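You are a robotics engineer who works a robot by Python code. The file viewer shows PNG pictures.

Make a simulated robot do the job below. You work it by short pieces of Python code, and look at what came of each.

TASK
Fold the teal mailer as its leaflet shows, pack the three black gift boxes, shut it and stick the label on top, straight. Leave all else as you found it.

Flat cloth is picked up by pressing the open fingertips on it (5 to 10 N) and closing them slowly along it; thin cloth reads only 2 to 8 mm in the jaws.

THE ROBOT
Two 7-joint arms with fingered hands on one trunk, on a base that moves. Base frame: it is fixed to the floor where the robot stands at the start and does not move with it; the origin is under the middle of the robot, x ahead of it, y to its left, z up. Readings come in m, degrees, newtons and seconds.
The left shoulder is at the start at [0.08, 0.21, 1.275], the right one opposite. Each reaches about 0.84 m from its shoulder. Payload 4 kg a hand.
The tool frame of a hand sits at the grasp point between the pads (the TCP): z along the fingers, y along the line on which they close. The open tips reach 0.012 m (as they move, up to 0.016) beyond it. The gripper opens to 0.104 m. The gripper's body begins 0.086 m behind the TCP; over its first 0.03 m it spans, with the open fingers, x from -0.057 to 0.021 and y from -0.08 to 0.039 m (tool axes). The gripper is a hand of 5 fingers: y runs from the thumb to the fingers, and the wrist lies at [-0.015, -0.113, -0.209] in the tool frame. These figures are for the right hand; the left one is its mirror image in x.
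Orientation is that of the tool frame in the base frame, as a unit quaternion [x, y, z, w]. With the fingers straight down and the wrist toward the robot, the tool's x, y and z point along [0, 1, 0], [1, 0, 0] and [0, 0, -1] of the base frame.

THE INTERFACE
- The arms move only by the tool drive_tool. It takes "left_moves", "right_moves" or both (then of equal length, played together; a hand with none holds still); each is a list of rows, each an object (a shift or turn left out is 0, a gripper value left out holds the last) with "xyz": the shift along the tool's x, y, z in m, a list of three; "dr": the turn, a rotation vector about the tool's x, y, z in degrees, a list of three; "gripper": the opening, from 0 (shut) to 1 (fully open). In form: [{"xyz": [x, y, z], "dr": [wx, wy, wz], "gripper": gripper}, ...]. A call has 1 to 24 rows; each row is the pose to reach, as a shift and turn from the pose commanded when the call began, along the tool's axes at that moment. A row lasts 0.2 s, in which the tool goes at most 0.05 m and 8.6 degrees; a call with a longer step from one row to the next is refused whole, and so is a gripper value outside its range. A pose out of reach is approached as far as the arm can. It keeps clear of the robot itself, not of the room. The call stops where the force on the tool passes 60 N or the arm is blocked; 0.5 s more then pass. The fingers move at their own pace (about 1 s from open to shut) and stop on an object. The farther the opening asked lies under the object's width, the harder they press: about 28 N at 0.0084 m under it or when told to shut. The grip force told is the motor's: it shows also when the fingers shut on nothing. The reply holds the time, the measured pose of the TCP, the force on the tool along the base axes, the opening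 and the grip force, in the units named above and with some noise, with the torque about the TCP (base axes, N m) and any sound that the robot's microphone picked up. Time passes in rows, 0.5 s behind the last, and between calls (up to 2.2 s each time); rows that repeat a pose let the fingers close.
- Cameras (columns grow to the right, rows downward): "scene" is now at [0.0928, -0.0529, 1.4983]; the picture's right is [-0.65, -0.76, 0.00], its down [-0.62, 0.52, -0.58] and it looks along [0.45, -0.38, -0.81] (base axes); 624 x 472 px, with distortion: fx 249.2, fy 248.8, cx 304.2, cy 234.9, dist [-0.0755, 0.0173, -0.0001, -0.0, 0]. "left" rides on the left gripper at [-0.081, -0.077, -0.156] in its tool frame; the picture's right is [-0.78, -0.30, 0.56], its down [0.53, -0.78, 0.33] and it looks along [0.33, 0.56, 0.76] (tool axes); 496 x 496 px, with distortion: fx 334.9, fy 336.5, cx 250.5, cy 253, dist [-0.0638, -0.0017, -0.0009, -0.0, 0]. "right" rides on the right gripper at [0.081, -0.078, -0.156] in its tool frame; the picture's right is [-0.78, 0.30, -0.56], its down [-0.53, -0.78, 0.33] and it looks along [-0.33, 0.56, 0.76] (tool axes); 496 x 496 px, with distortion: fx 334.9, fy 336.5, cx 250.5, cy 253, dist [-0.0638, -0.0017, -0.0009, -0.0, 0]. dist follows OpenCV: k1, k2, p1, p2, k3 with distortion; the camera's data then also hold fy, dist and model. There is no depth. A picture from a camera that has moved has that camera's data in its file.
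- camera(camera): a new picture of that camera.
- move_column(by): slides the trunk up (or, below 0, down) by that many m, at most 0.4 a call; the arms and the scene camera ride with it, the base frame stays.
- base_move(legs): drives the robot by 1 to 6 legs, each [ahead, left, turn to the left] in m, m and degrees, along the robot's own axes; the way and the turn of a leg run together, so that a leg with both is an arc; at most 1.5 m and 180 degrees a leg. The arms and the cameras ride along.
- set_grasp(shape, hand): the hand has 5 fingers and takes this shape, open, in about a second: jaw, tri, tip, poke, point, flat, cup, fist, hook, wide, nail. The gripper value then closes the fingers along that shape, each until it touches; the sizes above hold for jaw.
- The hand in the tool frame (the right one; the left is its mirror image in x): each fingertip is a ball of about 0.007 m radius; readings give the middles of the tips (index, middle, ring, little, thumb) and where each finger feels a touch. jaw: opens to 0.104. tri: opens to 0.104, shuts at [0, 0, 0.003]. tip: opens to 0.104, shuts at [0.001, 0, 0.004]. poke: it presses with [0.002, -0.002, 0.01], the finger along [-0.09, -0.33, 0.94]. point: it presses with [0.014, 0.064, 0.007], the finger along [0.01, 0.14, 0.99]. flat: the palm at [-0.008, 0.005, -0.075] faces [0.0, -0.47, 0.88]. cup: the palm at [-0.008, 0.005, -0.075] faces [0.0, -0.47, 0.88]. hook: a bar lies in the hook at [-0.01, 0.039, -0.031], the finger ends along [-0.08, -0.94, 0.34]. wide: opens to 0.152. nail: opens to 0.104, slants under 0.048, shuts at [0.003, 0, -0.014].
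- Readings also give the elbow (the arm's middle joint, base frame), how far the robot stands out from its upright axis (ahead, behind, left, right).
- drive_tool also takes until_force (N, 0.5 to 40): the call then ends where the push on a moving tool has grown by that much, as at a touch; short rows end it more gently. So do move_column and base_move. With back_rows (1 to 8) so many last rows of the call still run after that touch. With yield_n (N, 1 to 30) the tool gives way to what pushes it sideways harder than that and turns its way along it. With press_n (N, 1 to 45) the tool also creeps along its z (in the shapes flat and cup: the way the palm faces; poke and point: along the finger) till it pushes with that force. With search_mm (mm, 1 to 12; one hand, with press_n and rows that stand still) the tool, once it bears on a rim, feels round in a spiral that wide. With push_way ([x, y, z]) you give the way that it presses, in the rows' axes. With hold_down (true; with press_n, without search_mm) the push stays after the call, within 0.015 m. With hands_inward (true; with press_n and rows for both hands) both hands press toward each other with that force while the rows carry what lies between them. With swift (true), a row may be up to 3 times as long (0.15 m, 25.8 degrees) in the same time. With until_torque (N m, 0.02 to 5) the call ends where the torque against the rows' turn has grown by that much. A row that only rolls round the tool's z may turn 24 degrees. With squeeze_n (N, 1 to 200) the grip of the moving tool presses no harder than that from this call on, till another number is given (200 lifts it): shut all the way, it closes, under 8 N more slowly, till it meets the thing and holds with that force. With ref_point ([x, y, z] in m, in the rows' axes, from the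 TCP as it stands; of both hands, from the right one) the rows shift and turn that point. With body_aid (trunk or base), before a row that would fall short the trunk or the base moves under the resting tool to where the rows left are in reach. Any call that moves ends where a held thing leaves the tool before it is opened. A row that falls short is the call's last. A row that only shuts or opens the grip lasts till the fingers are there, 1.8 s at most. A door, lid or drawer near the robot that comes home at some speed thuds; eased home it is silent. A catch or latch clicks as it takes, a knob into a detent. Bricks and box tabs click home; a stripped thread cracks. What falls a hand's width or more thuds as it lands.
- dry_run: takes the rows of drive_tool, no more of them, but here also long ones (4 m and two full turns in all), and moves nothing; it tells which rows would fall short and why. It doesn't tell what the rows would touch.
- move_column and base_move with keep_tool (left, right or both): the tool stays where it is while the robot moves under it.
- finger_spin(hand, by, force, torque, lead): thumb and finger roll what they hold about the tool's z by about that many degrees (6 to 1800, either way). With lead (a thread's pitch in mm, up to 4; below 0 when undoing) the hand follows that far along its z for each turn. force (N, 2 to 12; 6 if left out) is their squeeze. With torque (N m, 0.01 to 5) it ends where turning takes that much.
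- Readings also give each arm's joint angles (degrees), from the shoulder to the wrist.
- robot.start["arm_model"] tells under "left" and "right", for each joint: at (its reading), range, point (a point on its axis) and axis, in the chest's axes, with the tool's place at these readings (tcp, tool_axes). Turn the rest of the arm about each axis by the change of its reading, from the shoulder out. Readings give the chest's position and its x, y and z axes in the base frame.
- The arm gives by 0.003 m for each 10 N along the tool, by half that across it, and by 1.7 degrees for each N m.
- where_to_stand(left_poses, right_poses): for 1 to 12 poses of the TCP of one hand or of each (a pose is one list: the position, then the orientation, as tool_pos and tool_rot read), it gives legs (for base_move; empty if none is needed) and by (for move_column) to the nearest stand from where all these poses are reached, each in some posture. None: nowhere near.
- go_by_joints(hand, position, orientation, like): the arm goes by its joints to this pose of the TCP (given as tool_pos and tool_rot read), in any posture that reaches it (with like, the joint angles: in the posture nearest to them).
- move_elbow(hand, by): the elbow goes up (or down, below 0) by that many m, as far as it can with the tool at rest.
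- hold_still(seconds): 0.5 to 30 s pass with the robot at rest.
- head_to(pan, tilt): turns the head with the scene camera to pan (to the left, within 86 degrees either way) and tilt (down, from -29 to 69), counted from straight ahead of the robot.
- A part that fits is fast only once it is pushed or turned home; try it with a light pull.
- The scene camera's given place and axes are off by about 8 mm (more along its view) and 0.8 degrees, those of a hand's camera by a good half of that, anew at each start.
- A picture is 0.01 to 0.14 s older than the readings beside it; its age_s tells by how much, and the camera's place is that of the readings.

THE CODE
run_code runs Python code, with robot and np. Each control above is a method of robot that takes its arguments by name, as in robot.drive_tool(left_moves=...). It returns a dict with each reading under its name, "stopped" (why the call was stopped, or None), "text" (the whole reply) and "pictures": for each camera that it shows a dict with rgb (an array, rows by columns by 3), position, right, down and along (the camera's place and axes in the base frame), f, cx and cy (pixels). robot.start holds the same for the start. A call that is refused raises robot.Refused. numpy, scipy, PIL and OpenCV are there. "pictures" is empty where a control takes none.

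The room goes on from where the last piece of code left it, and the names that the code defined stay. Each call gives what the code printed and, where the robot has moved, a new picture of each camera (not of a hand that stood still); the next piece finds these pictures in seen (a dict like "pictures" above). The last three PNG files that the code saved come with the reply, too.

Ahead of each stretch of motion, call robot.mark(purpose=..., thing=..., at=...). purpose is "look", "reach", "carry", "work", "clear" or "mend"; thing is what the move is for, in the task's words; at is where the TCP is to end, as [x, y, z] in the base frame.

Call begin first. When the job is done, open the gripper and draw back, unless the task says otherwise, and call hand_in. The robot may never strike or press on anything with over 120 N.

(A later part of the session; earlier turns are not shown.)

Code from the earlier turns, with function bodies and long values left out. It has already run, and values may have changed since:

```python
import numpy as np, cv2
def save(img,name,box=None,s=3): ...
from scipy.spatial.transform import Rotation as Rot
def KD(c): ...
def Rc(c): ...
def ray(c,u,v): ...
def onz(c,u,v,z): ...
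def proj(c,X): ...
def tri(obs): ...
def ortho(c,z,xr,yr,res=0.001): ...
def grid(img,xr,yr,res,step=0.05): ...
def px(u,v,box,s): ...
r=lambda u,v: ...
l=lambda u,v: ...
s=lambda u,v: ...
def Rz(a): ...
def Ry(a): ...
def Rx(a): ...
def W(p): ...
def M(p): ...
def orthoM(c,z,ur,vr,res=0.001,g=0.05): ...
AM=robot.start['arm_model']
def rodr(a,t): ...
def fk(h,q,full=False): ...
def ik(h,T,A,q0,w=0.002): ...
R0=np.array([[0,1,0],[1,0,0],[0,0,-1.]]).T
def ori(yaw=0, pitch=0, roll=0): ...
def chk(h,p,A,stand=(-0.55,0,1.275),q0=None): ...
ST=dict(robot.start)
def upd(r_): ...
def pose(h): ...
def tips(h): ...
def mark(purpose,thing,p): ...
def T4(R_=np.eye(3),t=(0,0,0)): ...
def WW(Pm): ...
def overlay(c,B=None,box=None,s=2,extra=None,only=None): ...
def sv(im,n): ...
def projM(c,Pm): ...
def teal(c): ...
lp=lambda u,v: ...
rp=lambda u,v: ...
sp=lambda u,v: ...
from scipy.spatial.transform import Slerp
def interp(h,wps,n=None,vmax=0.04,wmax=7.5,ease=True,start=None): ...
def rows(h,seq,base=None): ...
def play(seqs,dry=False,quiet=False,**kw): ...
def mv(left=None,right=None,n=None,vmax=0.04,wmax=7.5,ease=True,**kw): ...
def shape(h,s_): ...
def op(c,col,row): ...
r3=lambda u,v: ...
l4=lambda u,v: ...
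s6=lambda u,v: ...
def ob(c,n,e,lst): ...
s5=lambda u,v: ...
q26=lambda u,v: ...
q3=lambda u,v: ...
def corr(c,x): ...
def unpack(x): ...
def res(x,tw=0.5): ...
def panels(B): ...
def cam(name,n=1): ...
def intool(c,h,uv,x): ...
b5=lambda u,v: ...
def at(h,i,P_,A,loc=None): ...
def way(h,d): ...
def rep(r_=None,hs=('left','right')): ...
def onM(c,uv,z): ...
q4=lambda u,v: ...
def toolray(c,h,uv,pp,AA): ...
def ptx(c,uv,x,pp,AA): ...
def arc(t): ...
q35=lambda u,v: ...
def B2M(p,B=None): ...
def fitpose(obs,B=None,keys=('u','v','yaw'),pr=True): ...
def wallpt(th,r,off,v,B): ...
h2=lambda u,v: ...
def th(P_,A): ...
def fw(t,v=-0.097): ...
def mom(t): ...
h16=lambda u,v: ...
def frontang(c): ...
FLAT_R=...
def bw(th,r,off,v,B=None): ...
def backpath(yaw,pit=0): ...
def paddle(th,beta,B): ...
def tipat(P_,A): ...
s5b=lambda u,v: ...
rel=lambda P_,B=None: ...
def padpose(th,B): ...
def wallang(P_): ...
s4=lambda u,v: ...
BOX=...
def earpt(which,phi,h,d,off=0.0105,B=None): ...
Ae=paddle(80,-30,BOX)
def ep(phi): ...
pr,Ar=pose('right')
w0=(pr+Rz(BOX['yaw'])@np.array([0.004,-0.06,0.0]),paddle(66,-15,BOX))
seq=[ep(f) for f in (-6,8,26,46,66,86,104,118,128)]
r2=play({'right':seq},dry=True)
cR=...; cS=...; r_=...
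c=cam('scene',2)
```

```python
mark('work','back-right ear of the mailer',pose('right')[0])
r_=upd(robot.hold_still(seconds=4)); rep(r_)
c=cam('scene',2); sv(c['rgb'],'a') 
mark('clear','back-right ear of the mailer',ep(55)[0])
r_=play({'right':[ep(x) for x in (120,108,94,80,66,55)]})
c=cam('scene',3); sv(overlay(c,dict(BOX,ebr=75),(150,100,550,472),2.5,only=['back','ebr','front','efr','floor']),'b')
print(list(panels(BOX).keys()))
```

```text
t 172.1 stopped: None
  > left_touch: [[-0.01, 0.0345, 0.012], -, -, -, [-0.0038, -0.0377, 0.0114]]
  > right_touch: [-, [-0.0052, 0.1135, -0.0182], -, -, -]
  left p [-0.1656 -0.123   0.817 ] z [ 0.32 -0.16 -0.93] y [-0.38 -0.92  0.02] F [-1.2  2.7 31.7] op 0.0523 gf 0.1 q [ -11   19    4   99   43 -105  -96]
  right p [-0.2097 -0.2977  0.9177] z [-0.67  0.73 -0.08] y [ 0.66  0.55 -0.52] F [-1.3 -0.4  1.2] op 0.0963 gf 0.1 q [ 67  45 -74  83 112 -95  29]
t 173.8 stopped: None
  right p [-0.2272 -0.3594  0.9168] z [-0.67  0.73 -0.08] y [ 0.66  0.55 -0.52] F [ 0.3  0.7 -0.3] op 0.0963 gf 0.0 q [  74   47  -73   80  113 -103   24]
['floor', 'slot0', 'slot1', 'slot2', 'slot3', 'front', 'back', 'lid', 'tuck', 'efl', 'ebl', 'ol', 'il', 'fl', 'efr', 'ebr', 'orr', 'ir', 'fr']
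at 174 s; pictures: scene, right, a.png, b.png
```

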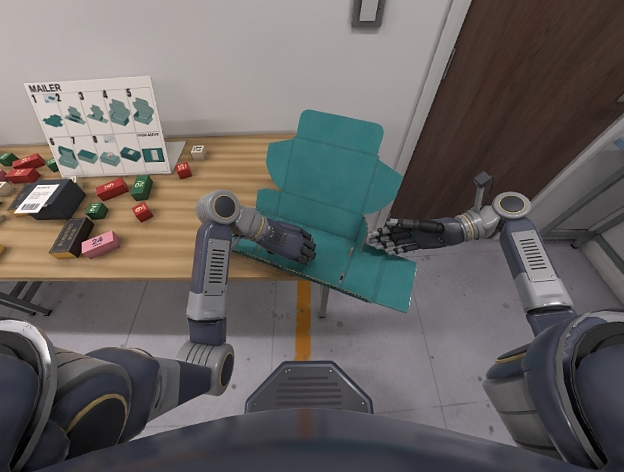

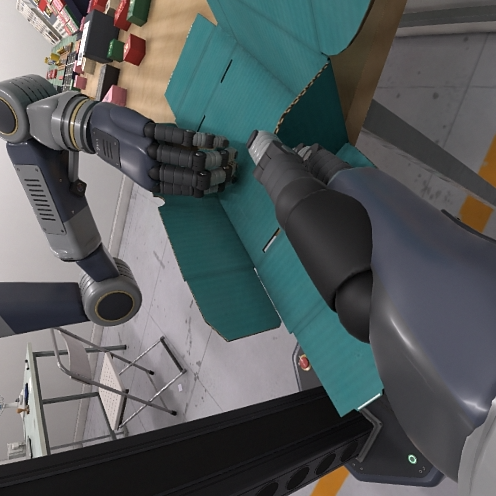

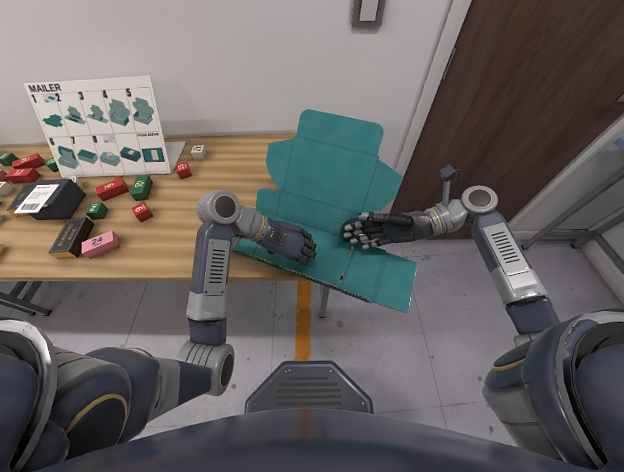

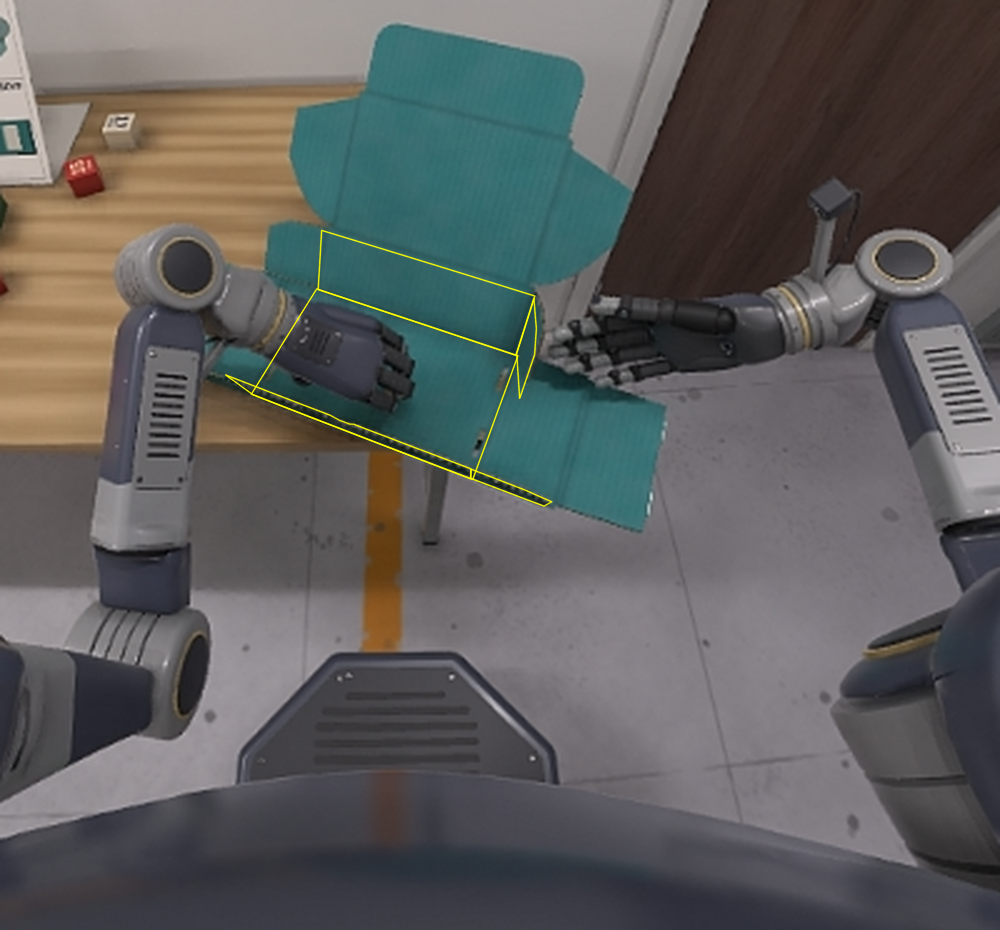

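```python
cs=cam('scene',4); cr=cam('right',4)
sv(np.hstack([overlay(cs,None,(320,190,430,320),5),overlay(cs,dict(BOX,ebr=75),(320,190,430,320),5,only=['back','ebr','front','efr','floor'])]),'a')
sv(overlay(cr,dict(BOX,ebr=75),None,2,only=['back','ebr','front','efr','floor','orr','ir']),'b')
for k,v in panels(dict(BOX,u=0,v=0,yaw=0,z=0,front=0,back=0,lid=0)).items(): print(k,np.round(v[:,:2],4).tolist())
print(FLAT_R); print(tips('left')); print(rel(tips('left')))
```

```text
floor [[-0.0763, -0.1217], [0.0763, -0.1217], [0.0763, 0.1217], [-0.0763, 0.1217]]
slot0 [[0.0242, 0.1144], [0.0557, 0.1144], [0.0557, 0.1196], [0.0242, 0.1196]]
slot1 [[0.0242, -0.1144], [0.0557, -0.1144], [0.0557, -0.1196], [0.0242, -0.1196]]
slot2 [[-0.0242, 0.1144], [-0.0557, 0.1144], [-0.0557, 0.1196], [-0.0242, 0.1196]]
slot3 [[-0.0242, -0.1144], [-0.0557, -0.1144], [-0.0557, -0.1196], [-0.0242, -0.1196]]
front [[-0.0763, -0.1196], [-0.0763, 0.1196], [-0.1546, 0.1196], [-0.1546, 0.0113], [-0.1443, 0.0052], [-0.1443, -0.0052], [-0.1546, -0.0113], [-0.1546, -0.1196]]
back [[0.0763, -0.1196], [0.0763, 0.1196], [0.1546, 0.1196], [0.1546, -0.1196]]
lid [[0.1546, -0.1124], [0.1546, 0.1124], [0.3052, 0.1124], [0.3052, -0.1124]]
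tuck [[0.3052, -0.1072], [0.3052, 0.1072], [0.3619, 0.1072], [0.3763, 0.0928], [0.3763, -0.0928], [0.3619, -0.1072]]
efl [[-0.0794, 0.1196], [-0.0794, 0.1918], [-0.1361, 0.1918], [-0.1485, 0.167], [-0.1526, 0.1196]]
ebl [[0.0794, 0.1196], [0.0794, 0.1918], [0.1361, 0.1918], [0.1485, 0.167], [0.1516, 0.1196]]
ol [[-0.0773, 0.1227], [0.0773, 0.1227], [0.0773, 0.201], [-0.0773, 0.201]]
il [[-0.0732, 0.2072], [0.0732, 0.2072], [0.0711, 0.2835], [-0.0711, 0.2835]]
fl [[0.1567, 0.1124], [0.1629, 0.133], [0.1856, 0.1598], [0.2165, 0.1784], [0.232, 0.1804], [0.2701, 0.1804], [0.2969, 0.1124]]
efr [[-0.0794, -0.1196], [-0.0794, -0.1918], [-0.1361, -0.1918], [-0.1485, -0.167], [-0.1526, -0.1196]]
ebr [[0.0794, -0.1196], [0.0794, -0.1918], [0.1361, -0.1918], [0.1485, -0.167], [0.1516, -0.1196]]
orr [[-0.0773, -0.1227], [0.0773, -0.1227], [0.0773, -0.201], [-0.0773, -0.201]]
ir [[-0.0732, -0.2072], [0.0732, -0.2072], [0.0711, -0.2835], [-0.0711, -0.2835]]
fr [[0.1567, -0.1124], [0.1629, -0.133], [0.1856, -0.1598], [0.2165, -0.1784], [0.232, -0.1804], [0.2701, -0.1804], [0.2969, -0.1124]]
[[ 0.0105  0.0936 -0.0209]
 [-0.0111  0.1022 -0.0153]
 [-0.0326  0.094  -0.0198]
 [-0.052   0.0729 -0.032 ]
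 [ 0.043   0.055  -0.0465]]
[[-0.182  -0.1512  0.8124]
 [-0.1673 -0.1574  0.8181]
 [-0.1552 -0.1636  0.8268]
 [-0.1458 -0.1683  0.8448]
 [-0.1509 -0.0904  0.8142]]
[[-0.0382 -0.0163  0.8124]
 [-0.0223 -0.0162  0.8181]
 [-0.0087 -0.0171  0.8268]
 [ 0.0018 -0.0177  0.8448]
 [-0.0336  0.0519  0.8142]]
at 174 s; pictures: a.png, b.png
```

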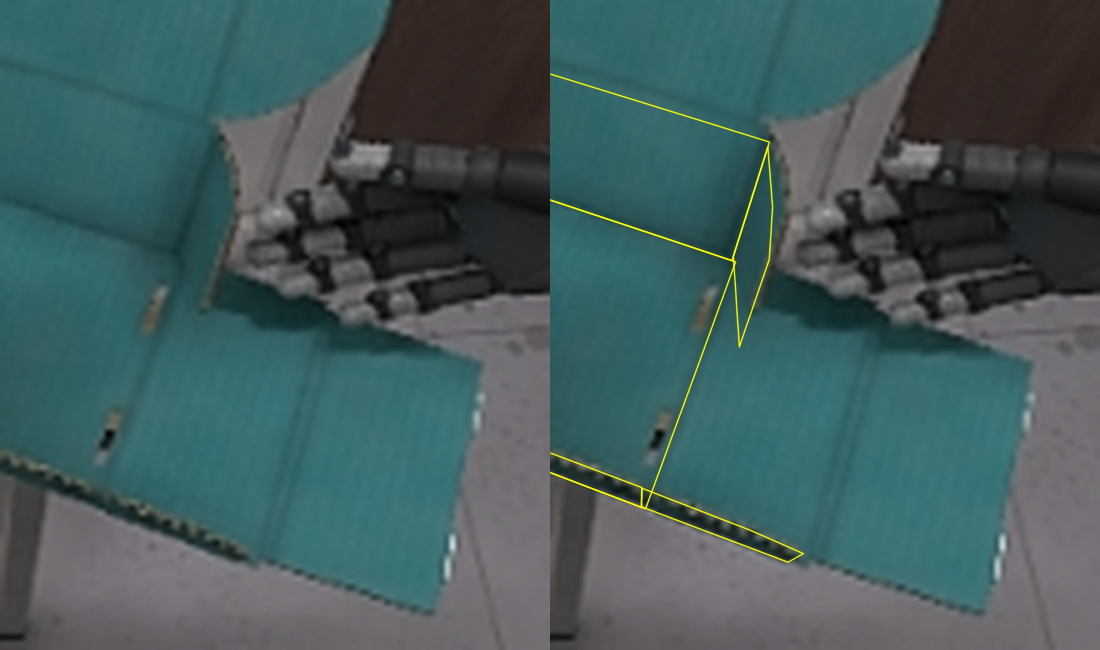

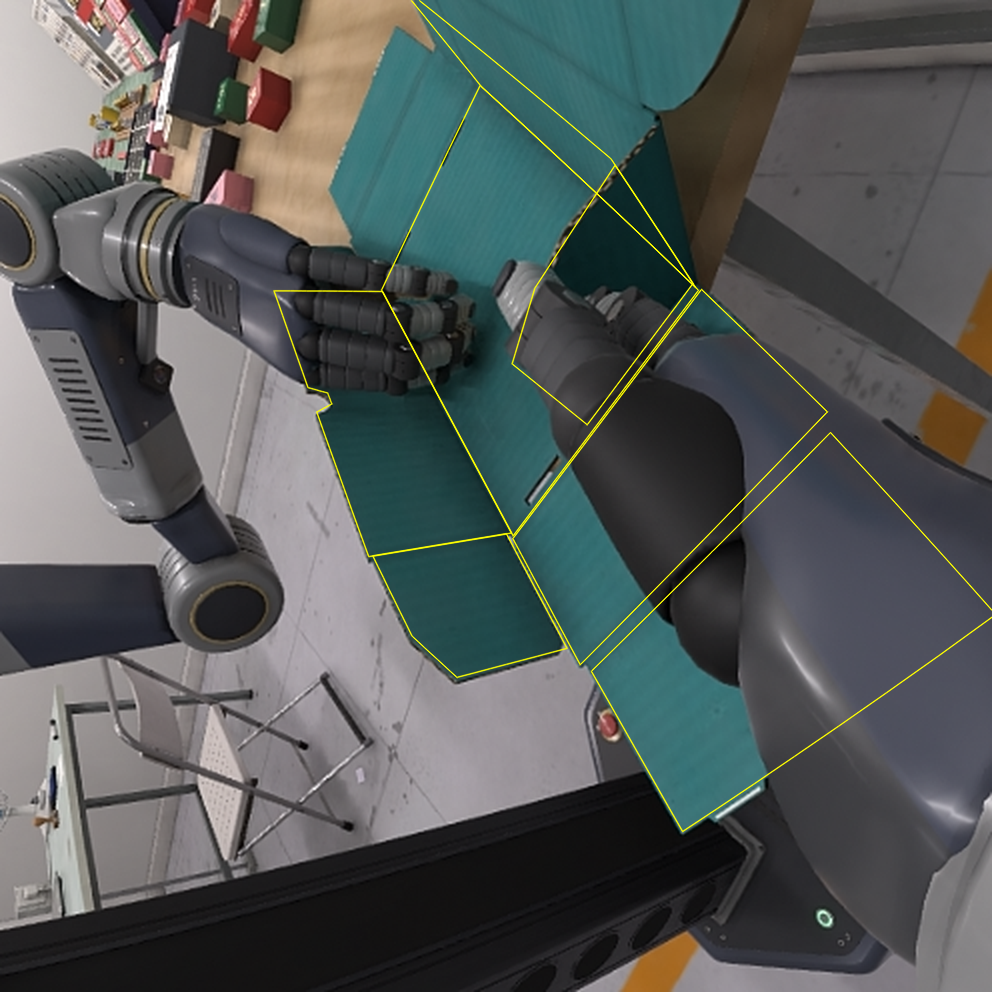

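```python
obs=[(cr,(329.5,57),'ebr',4),(cs,(363.3,213.8),'ebr',4),(cs,(360.8,251.6),'ebr',1)]
B=fitpose(obs,dict(BOX,ebr=70),keys=('back','ebr'))
sv(np.hstack([overlay(cs,B,(240,100,430,320),3,only=['back','ebr','front','efr','floor','lid','tuck','fr','fl','ebl'])]),'a')
sv(overlay(cr,B,None,2,only=['back','ebr','front','efr','floor','orr','ir','lid','fr']),'b')
```

```text
{'back': np.float64(56.1052), 'ebr': np.float64(72.6877)} res [ 2.   5.4  1.   2.2 -0.2  1.4]
at 174 s; pictures: a.png, b.png
```

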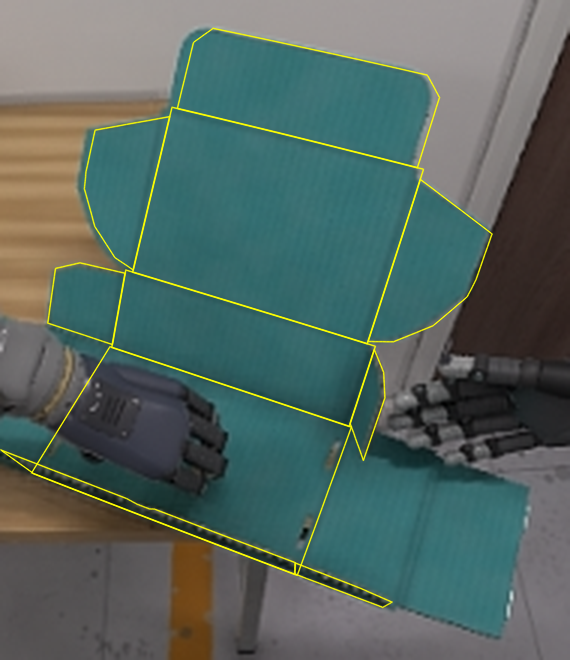

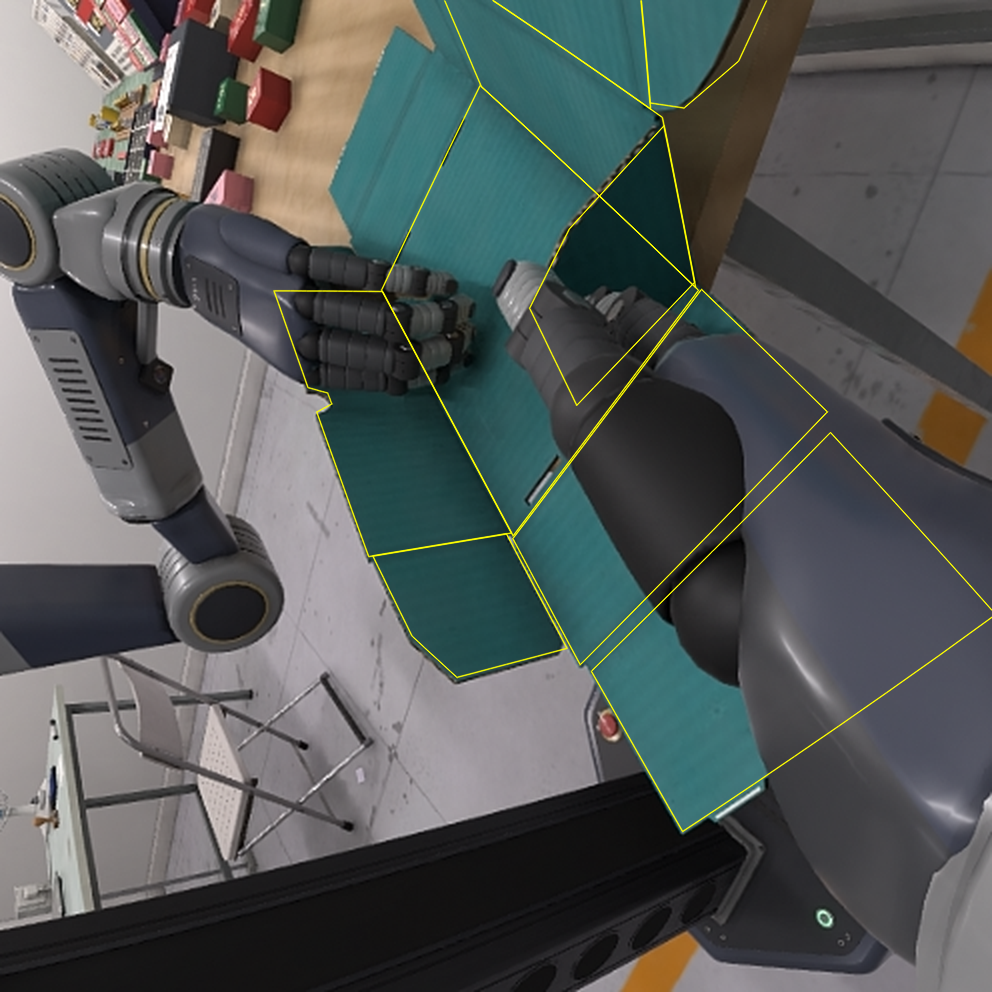

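```python
BOX.update(back=56.0,ebr=72.7)
print(ST['chest_pos'] if 'chest_pos' in ST else [k for k in ST.keys()])
JO=np.array([[0.006,0.059,0.003],[-0.011,0.059,0.004],[-0.028,0.06,0],[-0.043,0.057,-0.019],[0,-0.06,0.002]])
JS=np.array([[0.006,0.007,0.004],[-0.011,0.007,0.004],[-0.027,0.008,0],[-0.042,0.01,-0.012],[0,-0.008,0.003]])
def jt(g,h='right'):
    T=JS+(JO-JS)*g
    return T*([1,1,1] if h=='right' else [-1,1,1])
print(np.array(ST['left_fingertips']), jt(0.5,'left'))
for stand in [(-0.585,-0.156,1.146),(-0.585,-0.156,1.276),(-0.585,-0.156,1.38),(-0.68,-0.156,1.276),(-0.68,-0.156,1.35)]:
    print(stand)
    for yw,pt,rl in [(-43,0,0),(-30,0,10),(-23,0,20)]:
        A=ori(yw,pt,rl); out=[]
        for phi,g in ((0,0.8),(130,0.35)):
            p=earpt('fr',phi,0.05,0.045)-A@jt(g)[0]
            out.append(chk('right',p,A,stand))
        print(' ',(yw,pt,rl),out)
    pl,Al=pose('left'); print('  left',chk('left',pl,Al,stand,ST['left_joint angles']))
print([ (np.round(a,0)) for a in AM['right']['range']] if 'range' in AM['right'] else AM['right'].keys())
```

```text
['stopped', 'text', 'time', 'left_tool_pos', 'left_tool_rot', 'left_force', 'left_ft_torque', 'left_opening', 'left_finger_force', 'left_shape', 'left_fingertips', 'left_joint angles', 'left_elbow', 'right_tool_pos', 'right_tool_rot', 'right_force', 'right_ft_torque', 'right_opening', 'right_finger_force', 'right_shape', 'right_fingertips', 'right_joint angles', 'right_elbow', 'trunk travel left (down, up)', 'robot x, y, heading', 'stands out', 'chest position', 'chest axes', 'head pan, tilt', 'pictures', 'arm_model', "left joints allow a turn about the tool's z of", "right joints allow a turn about the tool's z of", 'left_mean force', 'left_still pressing with', 'left_touch', 'right_mean force', 'right_touch',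 'stopped in row 3 (right hand)', 'stopped in row 5 (right hand)']
[[-0.0057  0.0327  0.0036]
 [ 0.0112  0.0329  0.004 ]
 [ 0.027   0.0342  0.0008]
 [ 0.0432  0.0354 -0.0122]
 [ 0.0005 -0.0353  0.002 ]] [[-0.006   0.033   0.0035]
 [ 0.011   0.033   0.004 ]
 [ 0.0275  0.034   0.    ]
 [ 0.0425  0.0335 -0.0155]
 [-0.     -0.034   0.0025]]
(-0.585, -0.156, 1.146)
  (-43, 0, 0) [(array([  35.,  -24.,  -93.,  128.,  -71., -113.,   62.]), np.float64(0.0), np.float64(0.0), array([-0.62, -0.31,  0.87])), (array([ -93.,   24.,   46.,  116.,  -63., -114.,   55.]), np.float64(0.0), np.float64(0.0), array([-0.53, -0.26,  0.87]))]
  (-30, 0, 10) [(array([ -12.,  -25.,  -51.,  140.,  -57., -101.,   68.]), np.float64(0.0), np.float64(0.0), array([-0.64, -0.41,  0.88])), (array([ 55., -31., -92., 129., -57., -90.,  42.]), np.float64(0.0), np.float64(0.0), array([-0.61, -0.25,  0.89]))]
  (-23, 0, 20) [(array([ 13., -65., -40., 146., -42., -47.,  41.]), np.float64(0.0), np.float64(0.0), array([-0.78, -0.32,  1.04])), (array([  3., -11., -43., 136., -30., -91.,  56.]), np.float64(0.0), np.float64(0.0), array([-0.58, -0.37,  0.85]))]
  left (array([ -11.,   19.,    5.,   99.,   43., -105.,  -96.]), np.float64(0.0), np.float64(0.0), array([-0.43,  0.04,  0.86]))
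(-0.585, -0.156, 1.276)
  (-43, 0, 0) [(array([ -4., -21., -50., 112., -54., -97.,  88.]), np.float64(0.0), np.float64(0.0), array([-0.63, -0.39,  1.  ])), (array([ 51., -23., -87., 103., -59., -89.,  71.]), np.float64(0.0), np.float64(0.0), array([-0.6 , -0.29,  1.  ]))]
  (-30, 0, 10) [(array([ 34., -65., -35., 120., -57., -29.,  48.]), np.float64(0.0), np.float64(0.0), array([-0.75, -0.22,  1.17])), (array([  7., -19., -46., 114., -44., -76.,  69.]), np.float64(0.0), np.float64(0.0), array([-0.62, -0.37,  1.  ]))]
  (-23, 0, 20) [(array([ 33., -65., -21., 123.,   2., -22.,  -2.]), np.float64(0.0), np.float64(0.0), array([-0.75, -0.22,  1.17])), (array([ 66., -65., -40., 118.,  -5., -33., -21.]), np.float64(0.0), np.float64(0.0), array([-0.63, -0.12,  1.17]))]
  left (array([ -11.,   11.,    4.,   83.,   42.,  -86., -113.]), np.float64(0.0), np.float64(0.0), array([-0.47,  0.05,  0.98]))
(-0.585, -0.156, 1.38)
  (-43, 0, 0) [(array([ -0., -23., -45.,  93., -54., -79.,  98.]), np.float64(0.0), np.float64(0.0), array([-0.64, -0.38,  1.11])), (array([-11.,  -1., -42.,  86., -37., -90.,  98.]), np.float64(0.0), np.float64(0.0), array([-0.52, -0.38,  1.08]))]
  (-30, 0, 10) [(array([ 61., -64., -21., 100.,  31.,  -7., -53.]), np.float64(0.0), np.float64(0.0), array([-0.65, -0.13,  1.27])), (array([ 16., -24., -44.,  95., -50., -54.,  76.]), np.float64(0.0), np.float64(0.0), array([-0.64, -0.34,  1.11]))]
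  (-23, 0, 20) [(array([ 71., -61., -10., 101.,  55., -36., -82.]), np.float64(0.0), np.float64(0.0), array([-0.6 , -0.11,  1.25])), (array([ 72., -57., -32.,  98.,  21., -25., -46.]), np.float64(0.0), np.float64(0.0), array([-0.6 , -0.12,  1.23]))]
  left (array([ -11.,   12.,    5.,   61.,   44.,  -72., -127.]), np.float64(0.0), np.float64(0.0), array([-0.47,  0.05,  1.08]))
(-0.68, -0.156, 1.276)
  (-43, 0, 0) [(array([  -8.,   -2.,  -40.,  104.,  -39., -100.,   83.]), np.float64(0.0), np.float64(0.0), array([-0.63, -0.38,  0.98])), (array([ -19.,   16.,  -26.,   90.,  -30., -101.,   81.]), np.float64(0.0), np.float64(0.0), array([-0.54, -0.35,  0.98]))]
  (-30, 0, 10) [(array([ 19., -28., -44., 114., -43., -64.,  59.]), np.float64(0.0), np.float64(0.0), array([-0.75, -0.33,  1.02])), (array([ -6.,   3., -31., 102., -29., -81.,  69.]), np.float64(0.0), np.float64(0.0), array([-0.6 , -0.38,  0.98]))]
  (-23, 0, 20) [(array([ 68., -60., -36., 118.,   4., -38., -29.]), np.float64(0.0), np.float64(0.0), array([-0.71, -0.12,  1.14])), (array([ 12.,  -8., -36., 107., -20., -62.,  55.]), np.float64(0.0), np.float64(0.0), array([-0.66, -0.36,  0.98]))]
  left (array([  -8.,   29.,    4.,   59.,   41.,  -84., -118.]), np.float64(0.0), np.float64(0.0), array([-0.48,  0.03,  1.  ]))
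(-0.68, -0.156, 1.35)
  (-43, 0, 0) [(array([ -4.,  -5., -41.,  91., -40., -87.,  90.]), np.float64(0.0), np.float64(0.0), array([-0.64, -0.38,  1.05])), (array([-18.,  13., -28.,  79., -31., -89.,  89.]), np.float64(0.0), np.float64(0.0), array([-0.55, -0.36,  1.05]))]
  (-30, 0, 10) [(array([ 82., -65., -34., 101.,  -1., -15., -38.]), np.float64(0.0), np.float64(0.0), array([-0.65, -0.09,  1.24])), (array([ -3.,  -0., -33.,  90., -32., -68.,  75.]), np.float64(0.0), np.float64(0.0), array([-0.62, -0.38,  1.05]))]
  (-23, 0, 20) [(array([ 70., -54., -31., 103.,  18., -31., -40.]), np.float64(0.0), np.float64(0.0), array([-0.7 , -0.13,  1.19])), (array([ 31., -13., -47.,  94., -24., -46.,  53.]), np.float64(0.0), np.float64(0.0), array([-0.68, -0.34,  1.06]))]
  left (array([  -8.,   31.,    5.,   43.,   43.,  -73., -129.]), np.float64(0.0), np.float64(0.0), array([-0.47,  0.03,  1.08]))
[array([-107.,  107.]), array([-66., 124.]), array([-147.,  147.]), array([  2., 147.]), array([-164.,  164.]), array([-115.,  115.]), array([-172.,  172.])]
at 174 s; pictures: none, as the robot has not moved
```

```python
A=ori(-40,0,5)
pt=earpt('fr',0,0.05,0.045,off=0.03)-A@jt(0.7)[0]
mark('reach','front-right ear of the mailer',pt)
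shape('right','jaw')
r_=upd(robot.move_column(by=0.13,keep_tool='left')); rep(r_)
print(M(ST['chest position']))
p0,A0=pose('right')
mid=(np.array([-0.30,-0.33,0.97]),Slerp([0,1],Rot.from_matrix([A0,A]))(0.65).as_matrix(),0.7)
mv(right=[mid,(pt+[-0.005,0,0.05],A,0.7),(pt,A,0.7)],dry=True)
```

```text
right jaw None [[0.0056, 0.0624, 0.0019], [-0.0106, 0.0618, 0.0036], [-0.028, 0.064, -0.0018], [-0.045, 0.0597, -0.0211], [0.0071, -0.0538, 0.0039]]
t 177.5 stopped: None
  > left_touch: [[-0.0096, 0.0347, 0.0118], -, -, -, [-0.0034, -0.0377, 0.0124]]
  left p [-0.1638 -0.1235  0.8172] z [ 0.31 -0.17 -0.93] y [-0.39 -0.92  0.03] F [-3.7  5.2 29.9] op 0.0517 gf 0.0 q [ -11   11    4   82   42  -87 -113]
  right p [-0.2276 -0.3585  1.0459] z [-0.67  0.73 -0.08] y [ 0.66  0.55 -0.52] F [-0.3 -0.2 -0.3] op 0.0943 gf 0.0 q [  75   48  -74   80  114 -103   24]
[-0.5848 -0.1568  1.2744]
DRY 17 right hand would fall short: row 15 (row 15: joint 6, 7 at its end (1 is at the shoulder); short by 0.017 m and 5.0 degrees; another posture of the arm reaches the last pose; with body_aid the robot looks for a place from which the rows are in reach)
right fingertips at the last pose, as now bent (base frame): [[0.208, -0.557, 0.843], [0.194, -0.567, 0.84], [0.181, -0.576, 0.843], [0.164, -0.583, 0.859], [0.137, -0.463, 0.845]]
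at 178 s; pictures: scene, right
```

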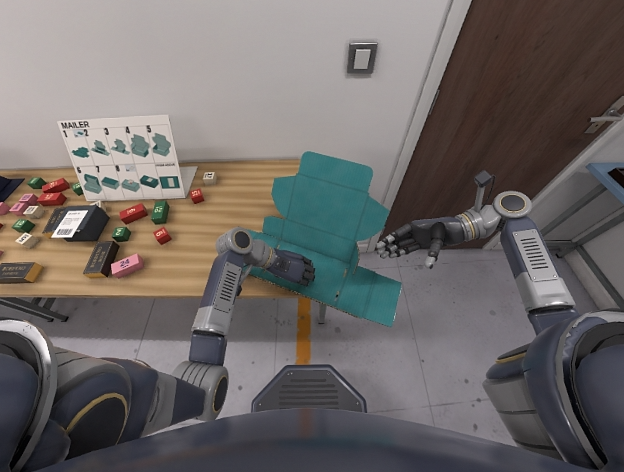

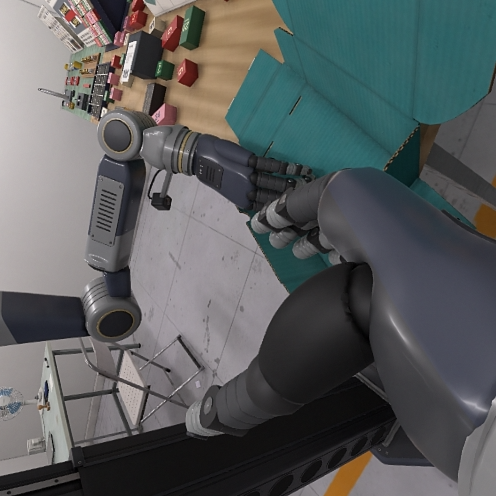

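```python
def stand_now(): return tuple(M(ST['chest position']))
def trace(h,seq,stand=None,q0=None,every=1):
    stand=stand_now() if stand is None else stand
    q=np.array(ST[h+'_joint angles']) if q0 is None else np.array(q0)
    for i,(p,A,g) in enumerate(seq):
        q,e,er=ik(h,np.array(p)-np.array(stand),A,q)
        if i%every==0 or i==len(seq)-1:
            el=fk(h,q,True)[2]
            print(i,np.round(q).astype(int),round(e,3),round(er,1),'elb',np.round(el[3]+stand,2),'wr',np.round(el[5]+stand,2))
    return q
seq=interp('right',[mid,(pt+[-0.005,0,0.05],A,0.7),(pt,A,0.7)])
trace('right',seq,every=2)
print(M(ST['right_elbow']))
```

```text
0 [  76   48  -74   83  112 -101   25] 0.0 0.0 elb [-0.47 -0.58  1.07] wr [-0.18 -0.58  1.12]
2 [ 85  47 -78  96 102 -96  31] 0.0 0.0 elb [-0.51 -0.58  1.07] wr [-0.22 -0.56  1.15]
4 [ 93  46 -83 110  90 -92  38] 0.0 0.0 elb [-0.54 -0.58  1.07] wr [-0.26 -0.53  1.17]
6 [102  45 -91 123  75 -89  46] 0.0 0.0 elb [-0.57 -0.57  1.06] wr [-0.31 -0.49  1.19]
8 [ 106   51 -107  135   57  -79   60] 0.0 0.0 elb [-0.59 -0.59  1.09] wr [-0.35 -0.44  1.19]
10 [ 104   49 -129  143   23  -83   81] 0.0 0.0 elb [-0.58 -0.59  1.09] wr [-0.39 -0.37  1.18]
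12 [  76   34 -146  139  -12 -109  110] 0.0 0.0 elb [-0.47 -0.54  1.03] wr [-0.44 -0.27  1.15]
14 [  62   27 -146  127  -18 -114  120] 0.005 7.8 elb [-0.44 -0.5   1.02] wr [-0.46 -0.22  1.11]
16 [  58   23 -146  115  -20 -114  125] 0.0 0.5 elb [-0.44 -0.48  1.01] wr [-0.46 -0.19  1.05]
[-0.462  -0.5822  1.0691]
at 178 s; pictures: none, as the robot has not moved
```

```python
st=np.array(stand_now())+[-0.10,0,0]
p0,A0=pose('right'); p0=p0+[-0.10,0,0]
for yw,rl in ((-30,10),(-23,15)):
    A=ori(yw,0,rl)
    pt=earpt('fr',0,0.05,0.045,off=0.03)-A@jt(0.7)[0]
    mid=(np.array([-0.32,-0.31,0.96]),Slerp([0,1],Rot.from_matrix([A0,A]))(0.7).as_matrix(),0.7)
    seq=interp('right',[mid,(pt+[-0.005,0,0.05],A,0.7),(pt,A,0.7)],start=(p0,A0))
    q=trace('right',seq,stand=st,every=3)
    seq=[(earpt('fr',phi,0.05,0.045)-A@jt(g)[0],A,g) for phi,g in ((0,.7),(45,.7),(90,.6),(135,.35))]
    trace('right',seq,stand=st,q0=q); print()
```

```text
0 [  75   48  -74   82  112 -101   25] 0.0 0.0 elb [-0.57 -0.58  1.07] wr [-0.27 -0.58  1.12]
3 [ 83  48 -78  98  96 -91  32] 0.0 0.0 elb [-0.6  -0.59  1.07] wr [-0.31 -0.54  1.16]
6 [ 88  46 -86 114  74 -83  45] 0.0 0.0 elb [-0.62 -0.58  1.06] wr [-0.36 -0.48  1.18]
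9 [  88   41 -102  126   39  -80   63] 0.0 0.0 elb [-0.62 -0.56  1.05] wr [-0.4  -0.39  1.17]
12 [  75   29 -129  128  -10  -95   91] 0.0 0.0 elb [-0.58 -0.52  1.02] wr [-0.47 -0.26  1.12]
15 [  71   27 -138  114  -20  -91  103] 0.0 0.0 elb [-0.57 -0.51  1.01] wr [-0.48 -0.23  1.05]
0 [  71   27 -134  114  -19  -89   99] 0.0 0.0 elb [-0.57 -0.51  1.01] wr [-0.46 -0.23  1.05]
1 [  69   25 -124  112  -16  -87   92] 0.0 0.0 elb [-0.57 -0.5   1.01] wr [-0.43 -0.24  1.06]
2 [  55   21 -105  107  -15  -87   86] 0.0 0.0 elb [-0.56 -0.47  1.  ] wr [-0.4  -0.23  1.07]
3 [ 36  24 -91 101 -12 -89  90] 0.0 0.0 elb [-0.52 -0.45  1.  ] wr [-0.38 -0.2   1.07]

0 [  75   48  -74   82  112 -101   24] 0.0 0.0 elb [-0.57 -0.58  1.07] wr [-0.27 -0.58  1.12]
3 [ 83  47 -78  98  96 -90  30] 0.0 0.0 elb [-0.6  -0.58  1.07] wr [-0.32 -0.54  1.16]
6 [ 90  43 -88 115  72 -81  40] 0.0 0.0 elb [-0.63 -0.57  1.06] wr [-0.36 -0.48  1.17]
9 [  96   37 -111  128   33  -75   58] 0.0 0.0 elb [-0.64 -0.55  1.04] wr [-0.42 -0.39  1.15]
12 [  87   31 -146  126  -20  -85   93] 0.0 0.0 elb [-0.61 -0.53  1.03] wr [-0.49 -0.26  1.09]
14 [  81   34 -146  117  -21  -78  103] 0.0 0.0 elb [-0.59 -0.55  1.04] wr [-0.49 -0.26  1.04]
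0 [  81   34 -142  117  -17  -76   99] 0.0 0.0 elb [-0.59 -0.55  1.04] wr [-0.47 -0.27  1.05]
1 [  78   33 -132  115  -12  -75   92] 0.0 0.0 elb [-0.59 -0.54  1.03] wr [-0.44 -0.28  1.06]
2 [  70   27 -118  110  -10  -76   84] 0.0 0.0 elb [-0.57 -0.51  1.01] wr [-0.4  -0.26  1.06]
3 [  55   22 -104  105  -11  -77   83] 0.0 0.0 elb [-0.55 -0.47  1.  ] wr [-0.38 -0.23  1.06]
at 178 s; pictures: none, as the robot has not moved
```

```python
A=ori(-28,0,12)
pt=earpt('fr',0,0.05,0.045,off=0.03)-A@jt(0.7)[0]
mark('reach','front-right ear of the mailer',pt)
r_=upd(robot.base_move(legs=[[-0.10,0,0]],keep_tool='left')); rep(r_)
print(stand_now())
p0,A0=pose('right')
mid=(np.array([-0.32,-0.31,0.96]),Slerp([0,1],Rot.from_matrix([A0,A]))(0.7).as_matrix(),0.7)
mv(right=[mid,(pt+[-0.005,0,0.05],A,0.7),(pt,A,0.7)],dry=True)
cs=cam('scene',3)
sv(overlay(cs,BOX,(230,110,430,330),4,only=['back','ebr','front','efr','floor','lid','tuck','fr','fl','ebl','orr','ir']),'a')
```

```text
t 181.2 stopped: None
  > left_touch: [[-0.0089, 0.0356, 0.011], -, -, -, [-0.0046, -0.0379, 0.0109]]
  left p [-0.1637 -0.1219  0.8151] z [ 0.32 -0.16 -0.93] y [-0.39 -0.92  0.02] F [-5.1  3.6 30.9] op 0.0527 gf 0.0 q [  -8   30    4   58   41  -84 -118]
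  right p [-0.3292 -0.3592  1.0465] z [-0.67  0.74 -0.08] y [ 0.66  0.55 -0.52] F [-0.   0.4 -0.6] op 0.0943 gf 0.1 q [  75   48  -74   80  114 -103   24]
(np.float64(-0.6854345413125439), np.float64(-0.1572253421262562), np.float64(1.2750999999999997))
DRY 16 every row is in reach
right fingertips at the last pose, as now bent (base frame): [[0.211, -0.556, 0.842], [0.2, -0.568, 0.837], [0.189, -0.58, 0.838], [0.173, -0.591, 0.852], [0.122, -0.478, 0.843]]
at 182 s; pictures: scene, right, a.png
```

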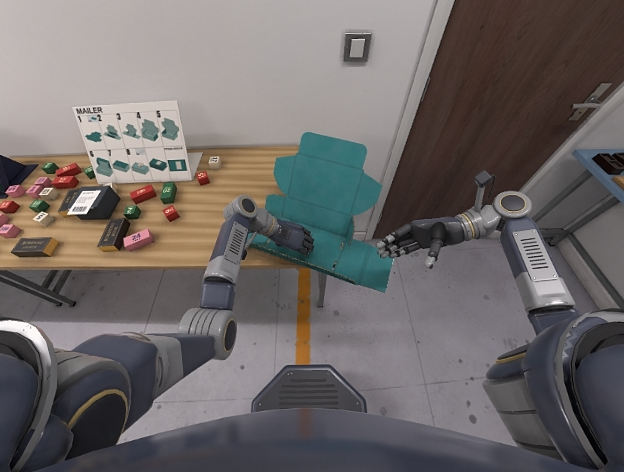

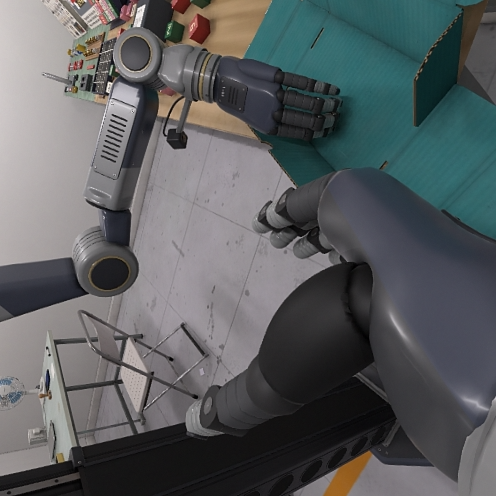

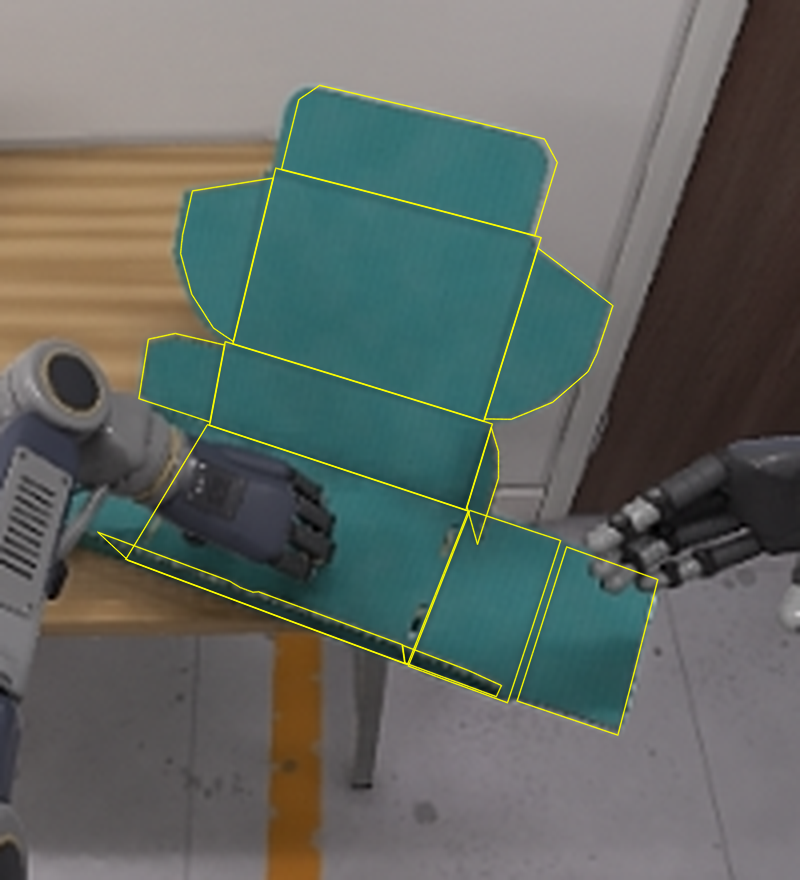

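```python
def fre(phi,off=0.0095):
    th=np.interp(phi,[0,60,135],[74,80,80]); Bx=dict(BOX,front=th)
    A=ori(np.interp(phi,[0,135],[-28,-33]),np.interp(phi,[0,90],[4,10]),np.interp(phi,[0,135],[12,8]))
    g=np.interp(phi,[0,75,100,120,138],[0.7,0.7,0.60,0.48,0.36])
    P_=earpt('fr',phi,0.052,np.interp(phi,[0,135],[0.052,0.044]),off,Bx)
    return P_-A@jt(g)[0],A,g
for phi in (0,45,75,90,100,110,120,130,138):
    p,A,g=fre(phi); T=rel(p+jt(g)@A.T)
    th=np.radians(80); t=T[4]; offw=-(t[0]+0.0765)*np.sin(th)-(t[2]-0.8025)*np.cos(th)
    print(phi,np.round(T[0],3),'thumb',np.round(t,3),'off wall',round(offw,4),'little',np.round(T[3],3))
pt,A,g=fre(0,0.028)
wps=[mid,(pt+[-0.005,0,0.05],A,0.7),(pt,A,0.7)]
seq=interp('right',wps)
play({'right':seq+[fre(x) for x in (0,20,40,60,80,100,120,138)]},dry=True)
```

```text
0 [-0.1   -0.172  0.85 ] thumb [-0.188 -0.169  0.844] off wall 0.1024 little [-0.106 -0.223  0.859]
45 [-0.059 -0.161  0.859] thumb [-0.146 -0.156  0.848] off wall 0.0609 little [-0.068 -0.212  0.87 ]
75 [-0.043 -0.141  0.861] thumb [-0.129 -0.133  0.848] off wall 0.0442 little [-0.053 -0.192  0.873]
90 [-0.04  -0.129  0.862] thumb [-0.12  -0.122  0.848] off wall 0.0348 little [-0.05  -0.179  0.873]
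100 [-0.039 -0.121  0.862] thumb [-0.115 -0.114  0.849] off wall 0.0303 little [-0.05  -0.171  0.873]
110 [-0.04  -0.113  0.862] thumb [-0.11  -0.106  0.85 ] off wall 0.0251 little [-0.051 -0.163  0.873]
120 [-0.043 -0.105  0.861] thumb [-0.107 -0.099  0.85 ] off wall 0.0213 little [-0.053 -0.155  0.873]
130 [-0.046 -0.098  0.861] thumb [-0.103 -0.093  0.851] off wall 0.0181 little [-0.057 -0.148  0.872]
138 [-0.05  -0.093  0.86 ] thumb [-0.101 -0.089  0.851] off wall 0.0161 little [-0.06  -0.143  0.871]
DRY 24 every row is in reach
right fingertips at the last pose, as now bent (base frame): [[0.32, -0.559, 0.866], [0.308, -0.57, 0.863], [0.296, -0.581, 0.864], [0.277, -0.588, 0.879], [0.241, -0.474, 0.847]]
at 184 s; pictures: scene
```

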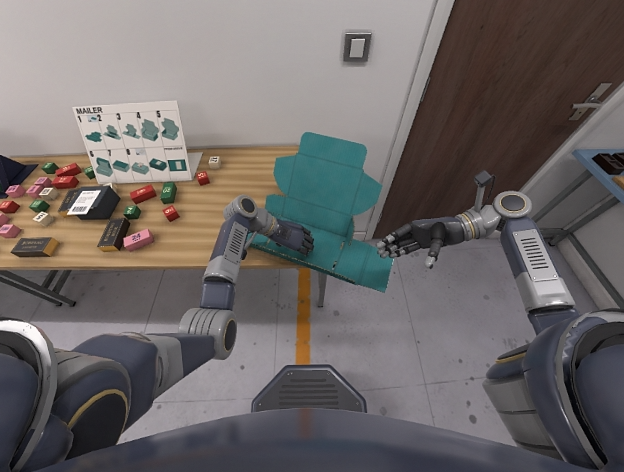

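```python
def fre(phi,off=0.0095):
    th=np.interp(phi,[0,60,135],[74,80,80]); Bx=dict(BOX,front=th)
    A=ori(np.interp(phi,[0,135],[-28,-33]),np.interp(phi,[0,90],[4,10]),np.interp(phi,[0,135],[12,8]))
    g=np.interp(phi,[0,70,100,120,140],[0.7,0.7,0.52,0.39,0.28])
    P_=earpt('fr',phi,0.048,np.interp(phi,[0,135],[0.052,0.044]),off,Bx)
    return P_-A@jt(g)[0],A,g
pt,A,g=fre(0,0.028)
mark('reach','front-right ear of the mailer',pt)
r_=mv(right=[mid,(pt+[-0.005,0,0.05],A,0.7),(pt,A,0.7)])
print(rel(tips('right')))
cr=cam('right',1); sv(overlay(cr,BOX,None,1.5,only=['back','ebr','front','efr','floor']),'a')
if not r_['stopped'] and np.linalg.norm(ST['right_force'])<3:
    mark('work','front-right ear of the mailer',fre(140)[0])
    r_=play({'right':[fre(0,0.018)]+[fre(x) for x in (0,14,28,42,56,70,84,97,110,122,132,140,140)]})
    print(rel(tips('right')))
    cr=cam('right',2); sv(overlay(cr,dict(BOX,front=80,efr=140),None,1.5,only=['back','ebr','front','efr','floor']),'b')
```

```text
t 188.7 stopped: None
  right p [-0.357  -0.2481  0.8399] z [ 0.16  0.15 -0.98] y [ 0.88 -0.48  0.07] F [-0.8  0.1  0. ] op 0.0719 gf 0.1 q [  70   32 -143  114  -24  -89  111]
[[-0.1174 -0.1714  0.8399]
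 [-0.1175 -0.1882  0.8371]
 [-0.1196 -0.2046  0.8375]
 [-0.1203 -0.2235  0.8472]
 [-0.2047 -0.1698  0.834 ]]
t 192.2 stopped: None
  > right_touch: [[0.0084, 0.0121, 0.0021], -, -, -, [0.0017, -0.0089, 0.0029]]
  right p [-0.2421 -0.2087  0.8555] z [ 0.22  0.02 -0.98] y [ 0.81 -0.55  0.18] F [-1.6 -1.  -0.4] op 0.0255 gf 2.5 q [ 25  16 -82  94 -31 -90  92]
[[-0.0515 -0.0906  0.856 ]
 [-0.0487 -0.1077  0.855 ]
 [-0.0573 -0.1226  0.8552]
 [-0.0614 -0.1405  0.8652]
 [-0.0855 -0.0896  0.8508]]
at 193 s; pictures: scene, right, a.png, b.png
```

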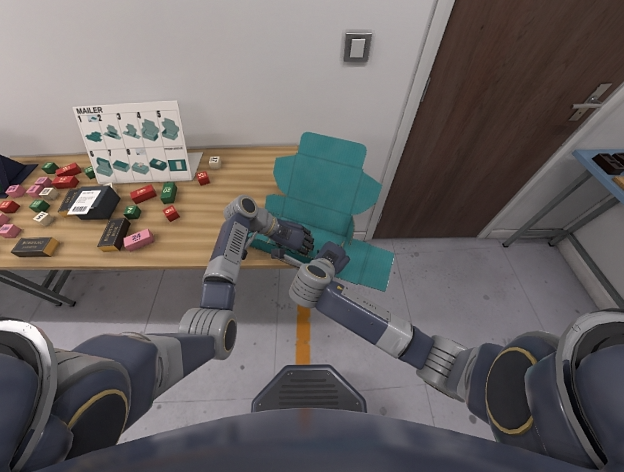

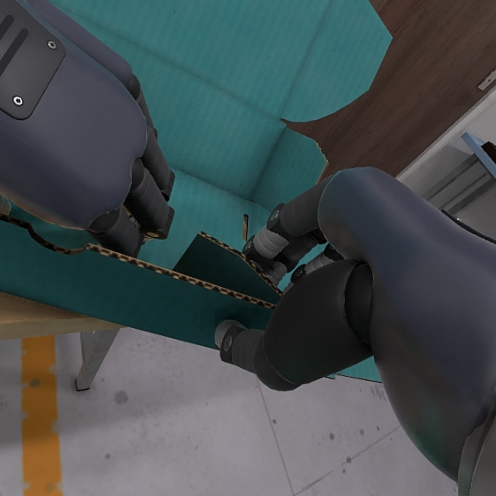

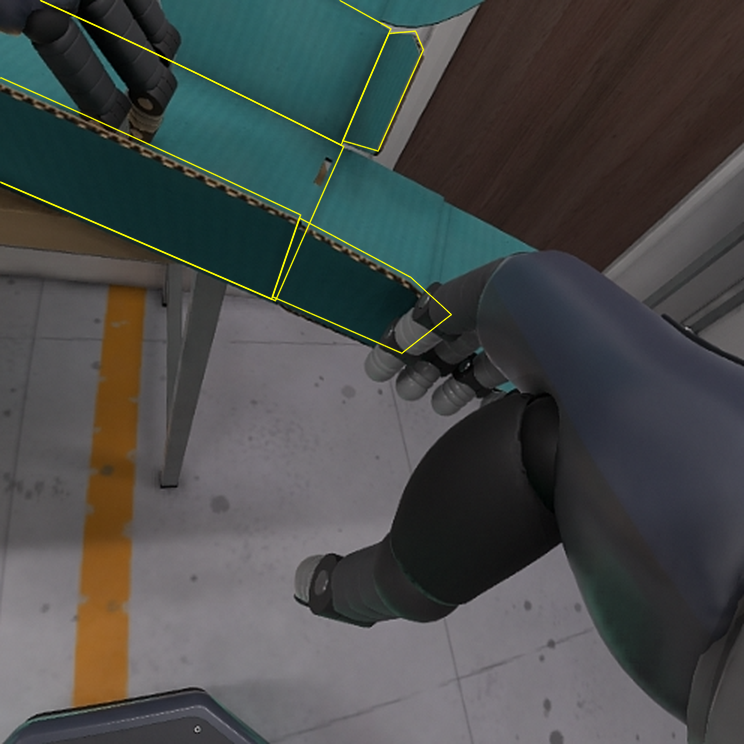

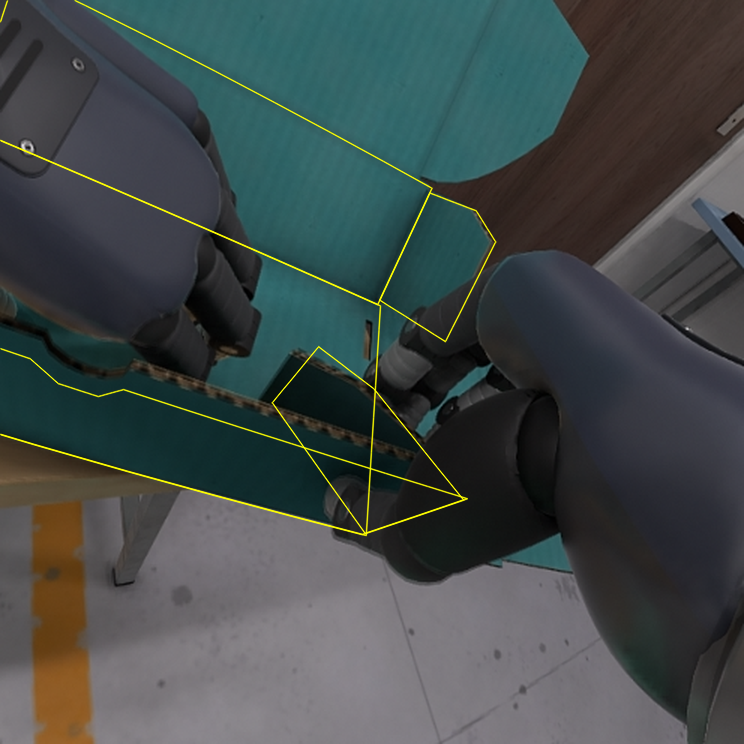

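```python
def ori2(yaw=0,pitch=0,roll=0): return Rz(yaw)@Ry(-pitch)@Rx(roll)@R0
BT=dict(BOX,u=-0.135,v=-0.125,yaw=8.0,front=80)
def fle(phi,off=0.0095,B=None):
    Bx=dict(BOX if B is None else B)
    A=ori(Bx['yaw']+np.interp(phi,[0,135],[5,10]),np.interp(phi,[0,90],[4,10]),-np.interp(phi,[0,135],[14,12]))
    g=np.interp(phi,[0,70,100,120,140],[0.7,0.7,0.58,0.48,0.40])
    P_=earpt('fl',phi,0.048,np.interp(phi,[0,135],[0.052,0.044]),off,Bx)
    return P_-A@jt(g,'left')[0],A,g
pl,Al=pose('left'); pr,Ar=pose('right')
Ap=ori2(BOX['yaw'],16,15); pp=wallpt(74,0.058,0.0015,-0.055,BOX)
pw,Aw,_=fle(0,0.028,BT); pw=pw+[-0.01,0.01,0.075]
Lw=[(pl+[0,0,0.05],Al,0.5),(pl+[-0.015,0.035,0.11],Slerp([0,1],Rot.from_matrix([Al,Aw]))(0.1).as_matrix(),0.55),(pw+[0.03,0.0,0.01],Slerp([0,1],Rot.from_matrix([Al,Aw]))(0.6).as_matrix(),0.7)]
Rw=[(pr+[0,0,0.004],Ar,0.55),(pr+[-0.005,-0.005,0.05],Ar,0.55),(pp+[-0.008,0,0.045],Ap,0.5),(pp,Ap,0.42)]
print(pp,pw)
mv(left=Lw,right=Rw,dry=True)
```

```text
[-0.2485 -0.1648  0.8578] [-0.3239  0.0352  0.9187]
DRY 14 every row is in reach
left fingertips at the last pose, as now bent (base frame): [[0.315, -0.303, 0.918], [0.328, -0.293, 0.918], [0.341, -0.283, 0.922], [0.353, -0.273, 0.935], [0.28, -0.247, 0.905]]
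right fingertips at the last pose, as now bent (base frame): [[0.307, -0.483, 0.86], [0.302, -0.501, 0.859], [0.286, -0.509, 0.856], [0.274, -0.523, 0.863], [0.276, -0.465, 0.85]]
at 193 s; pictures: scene
```

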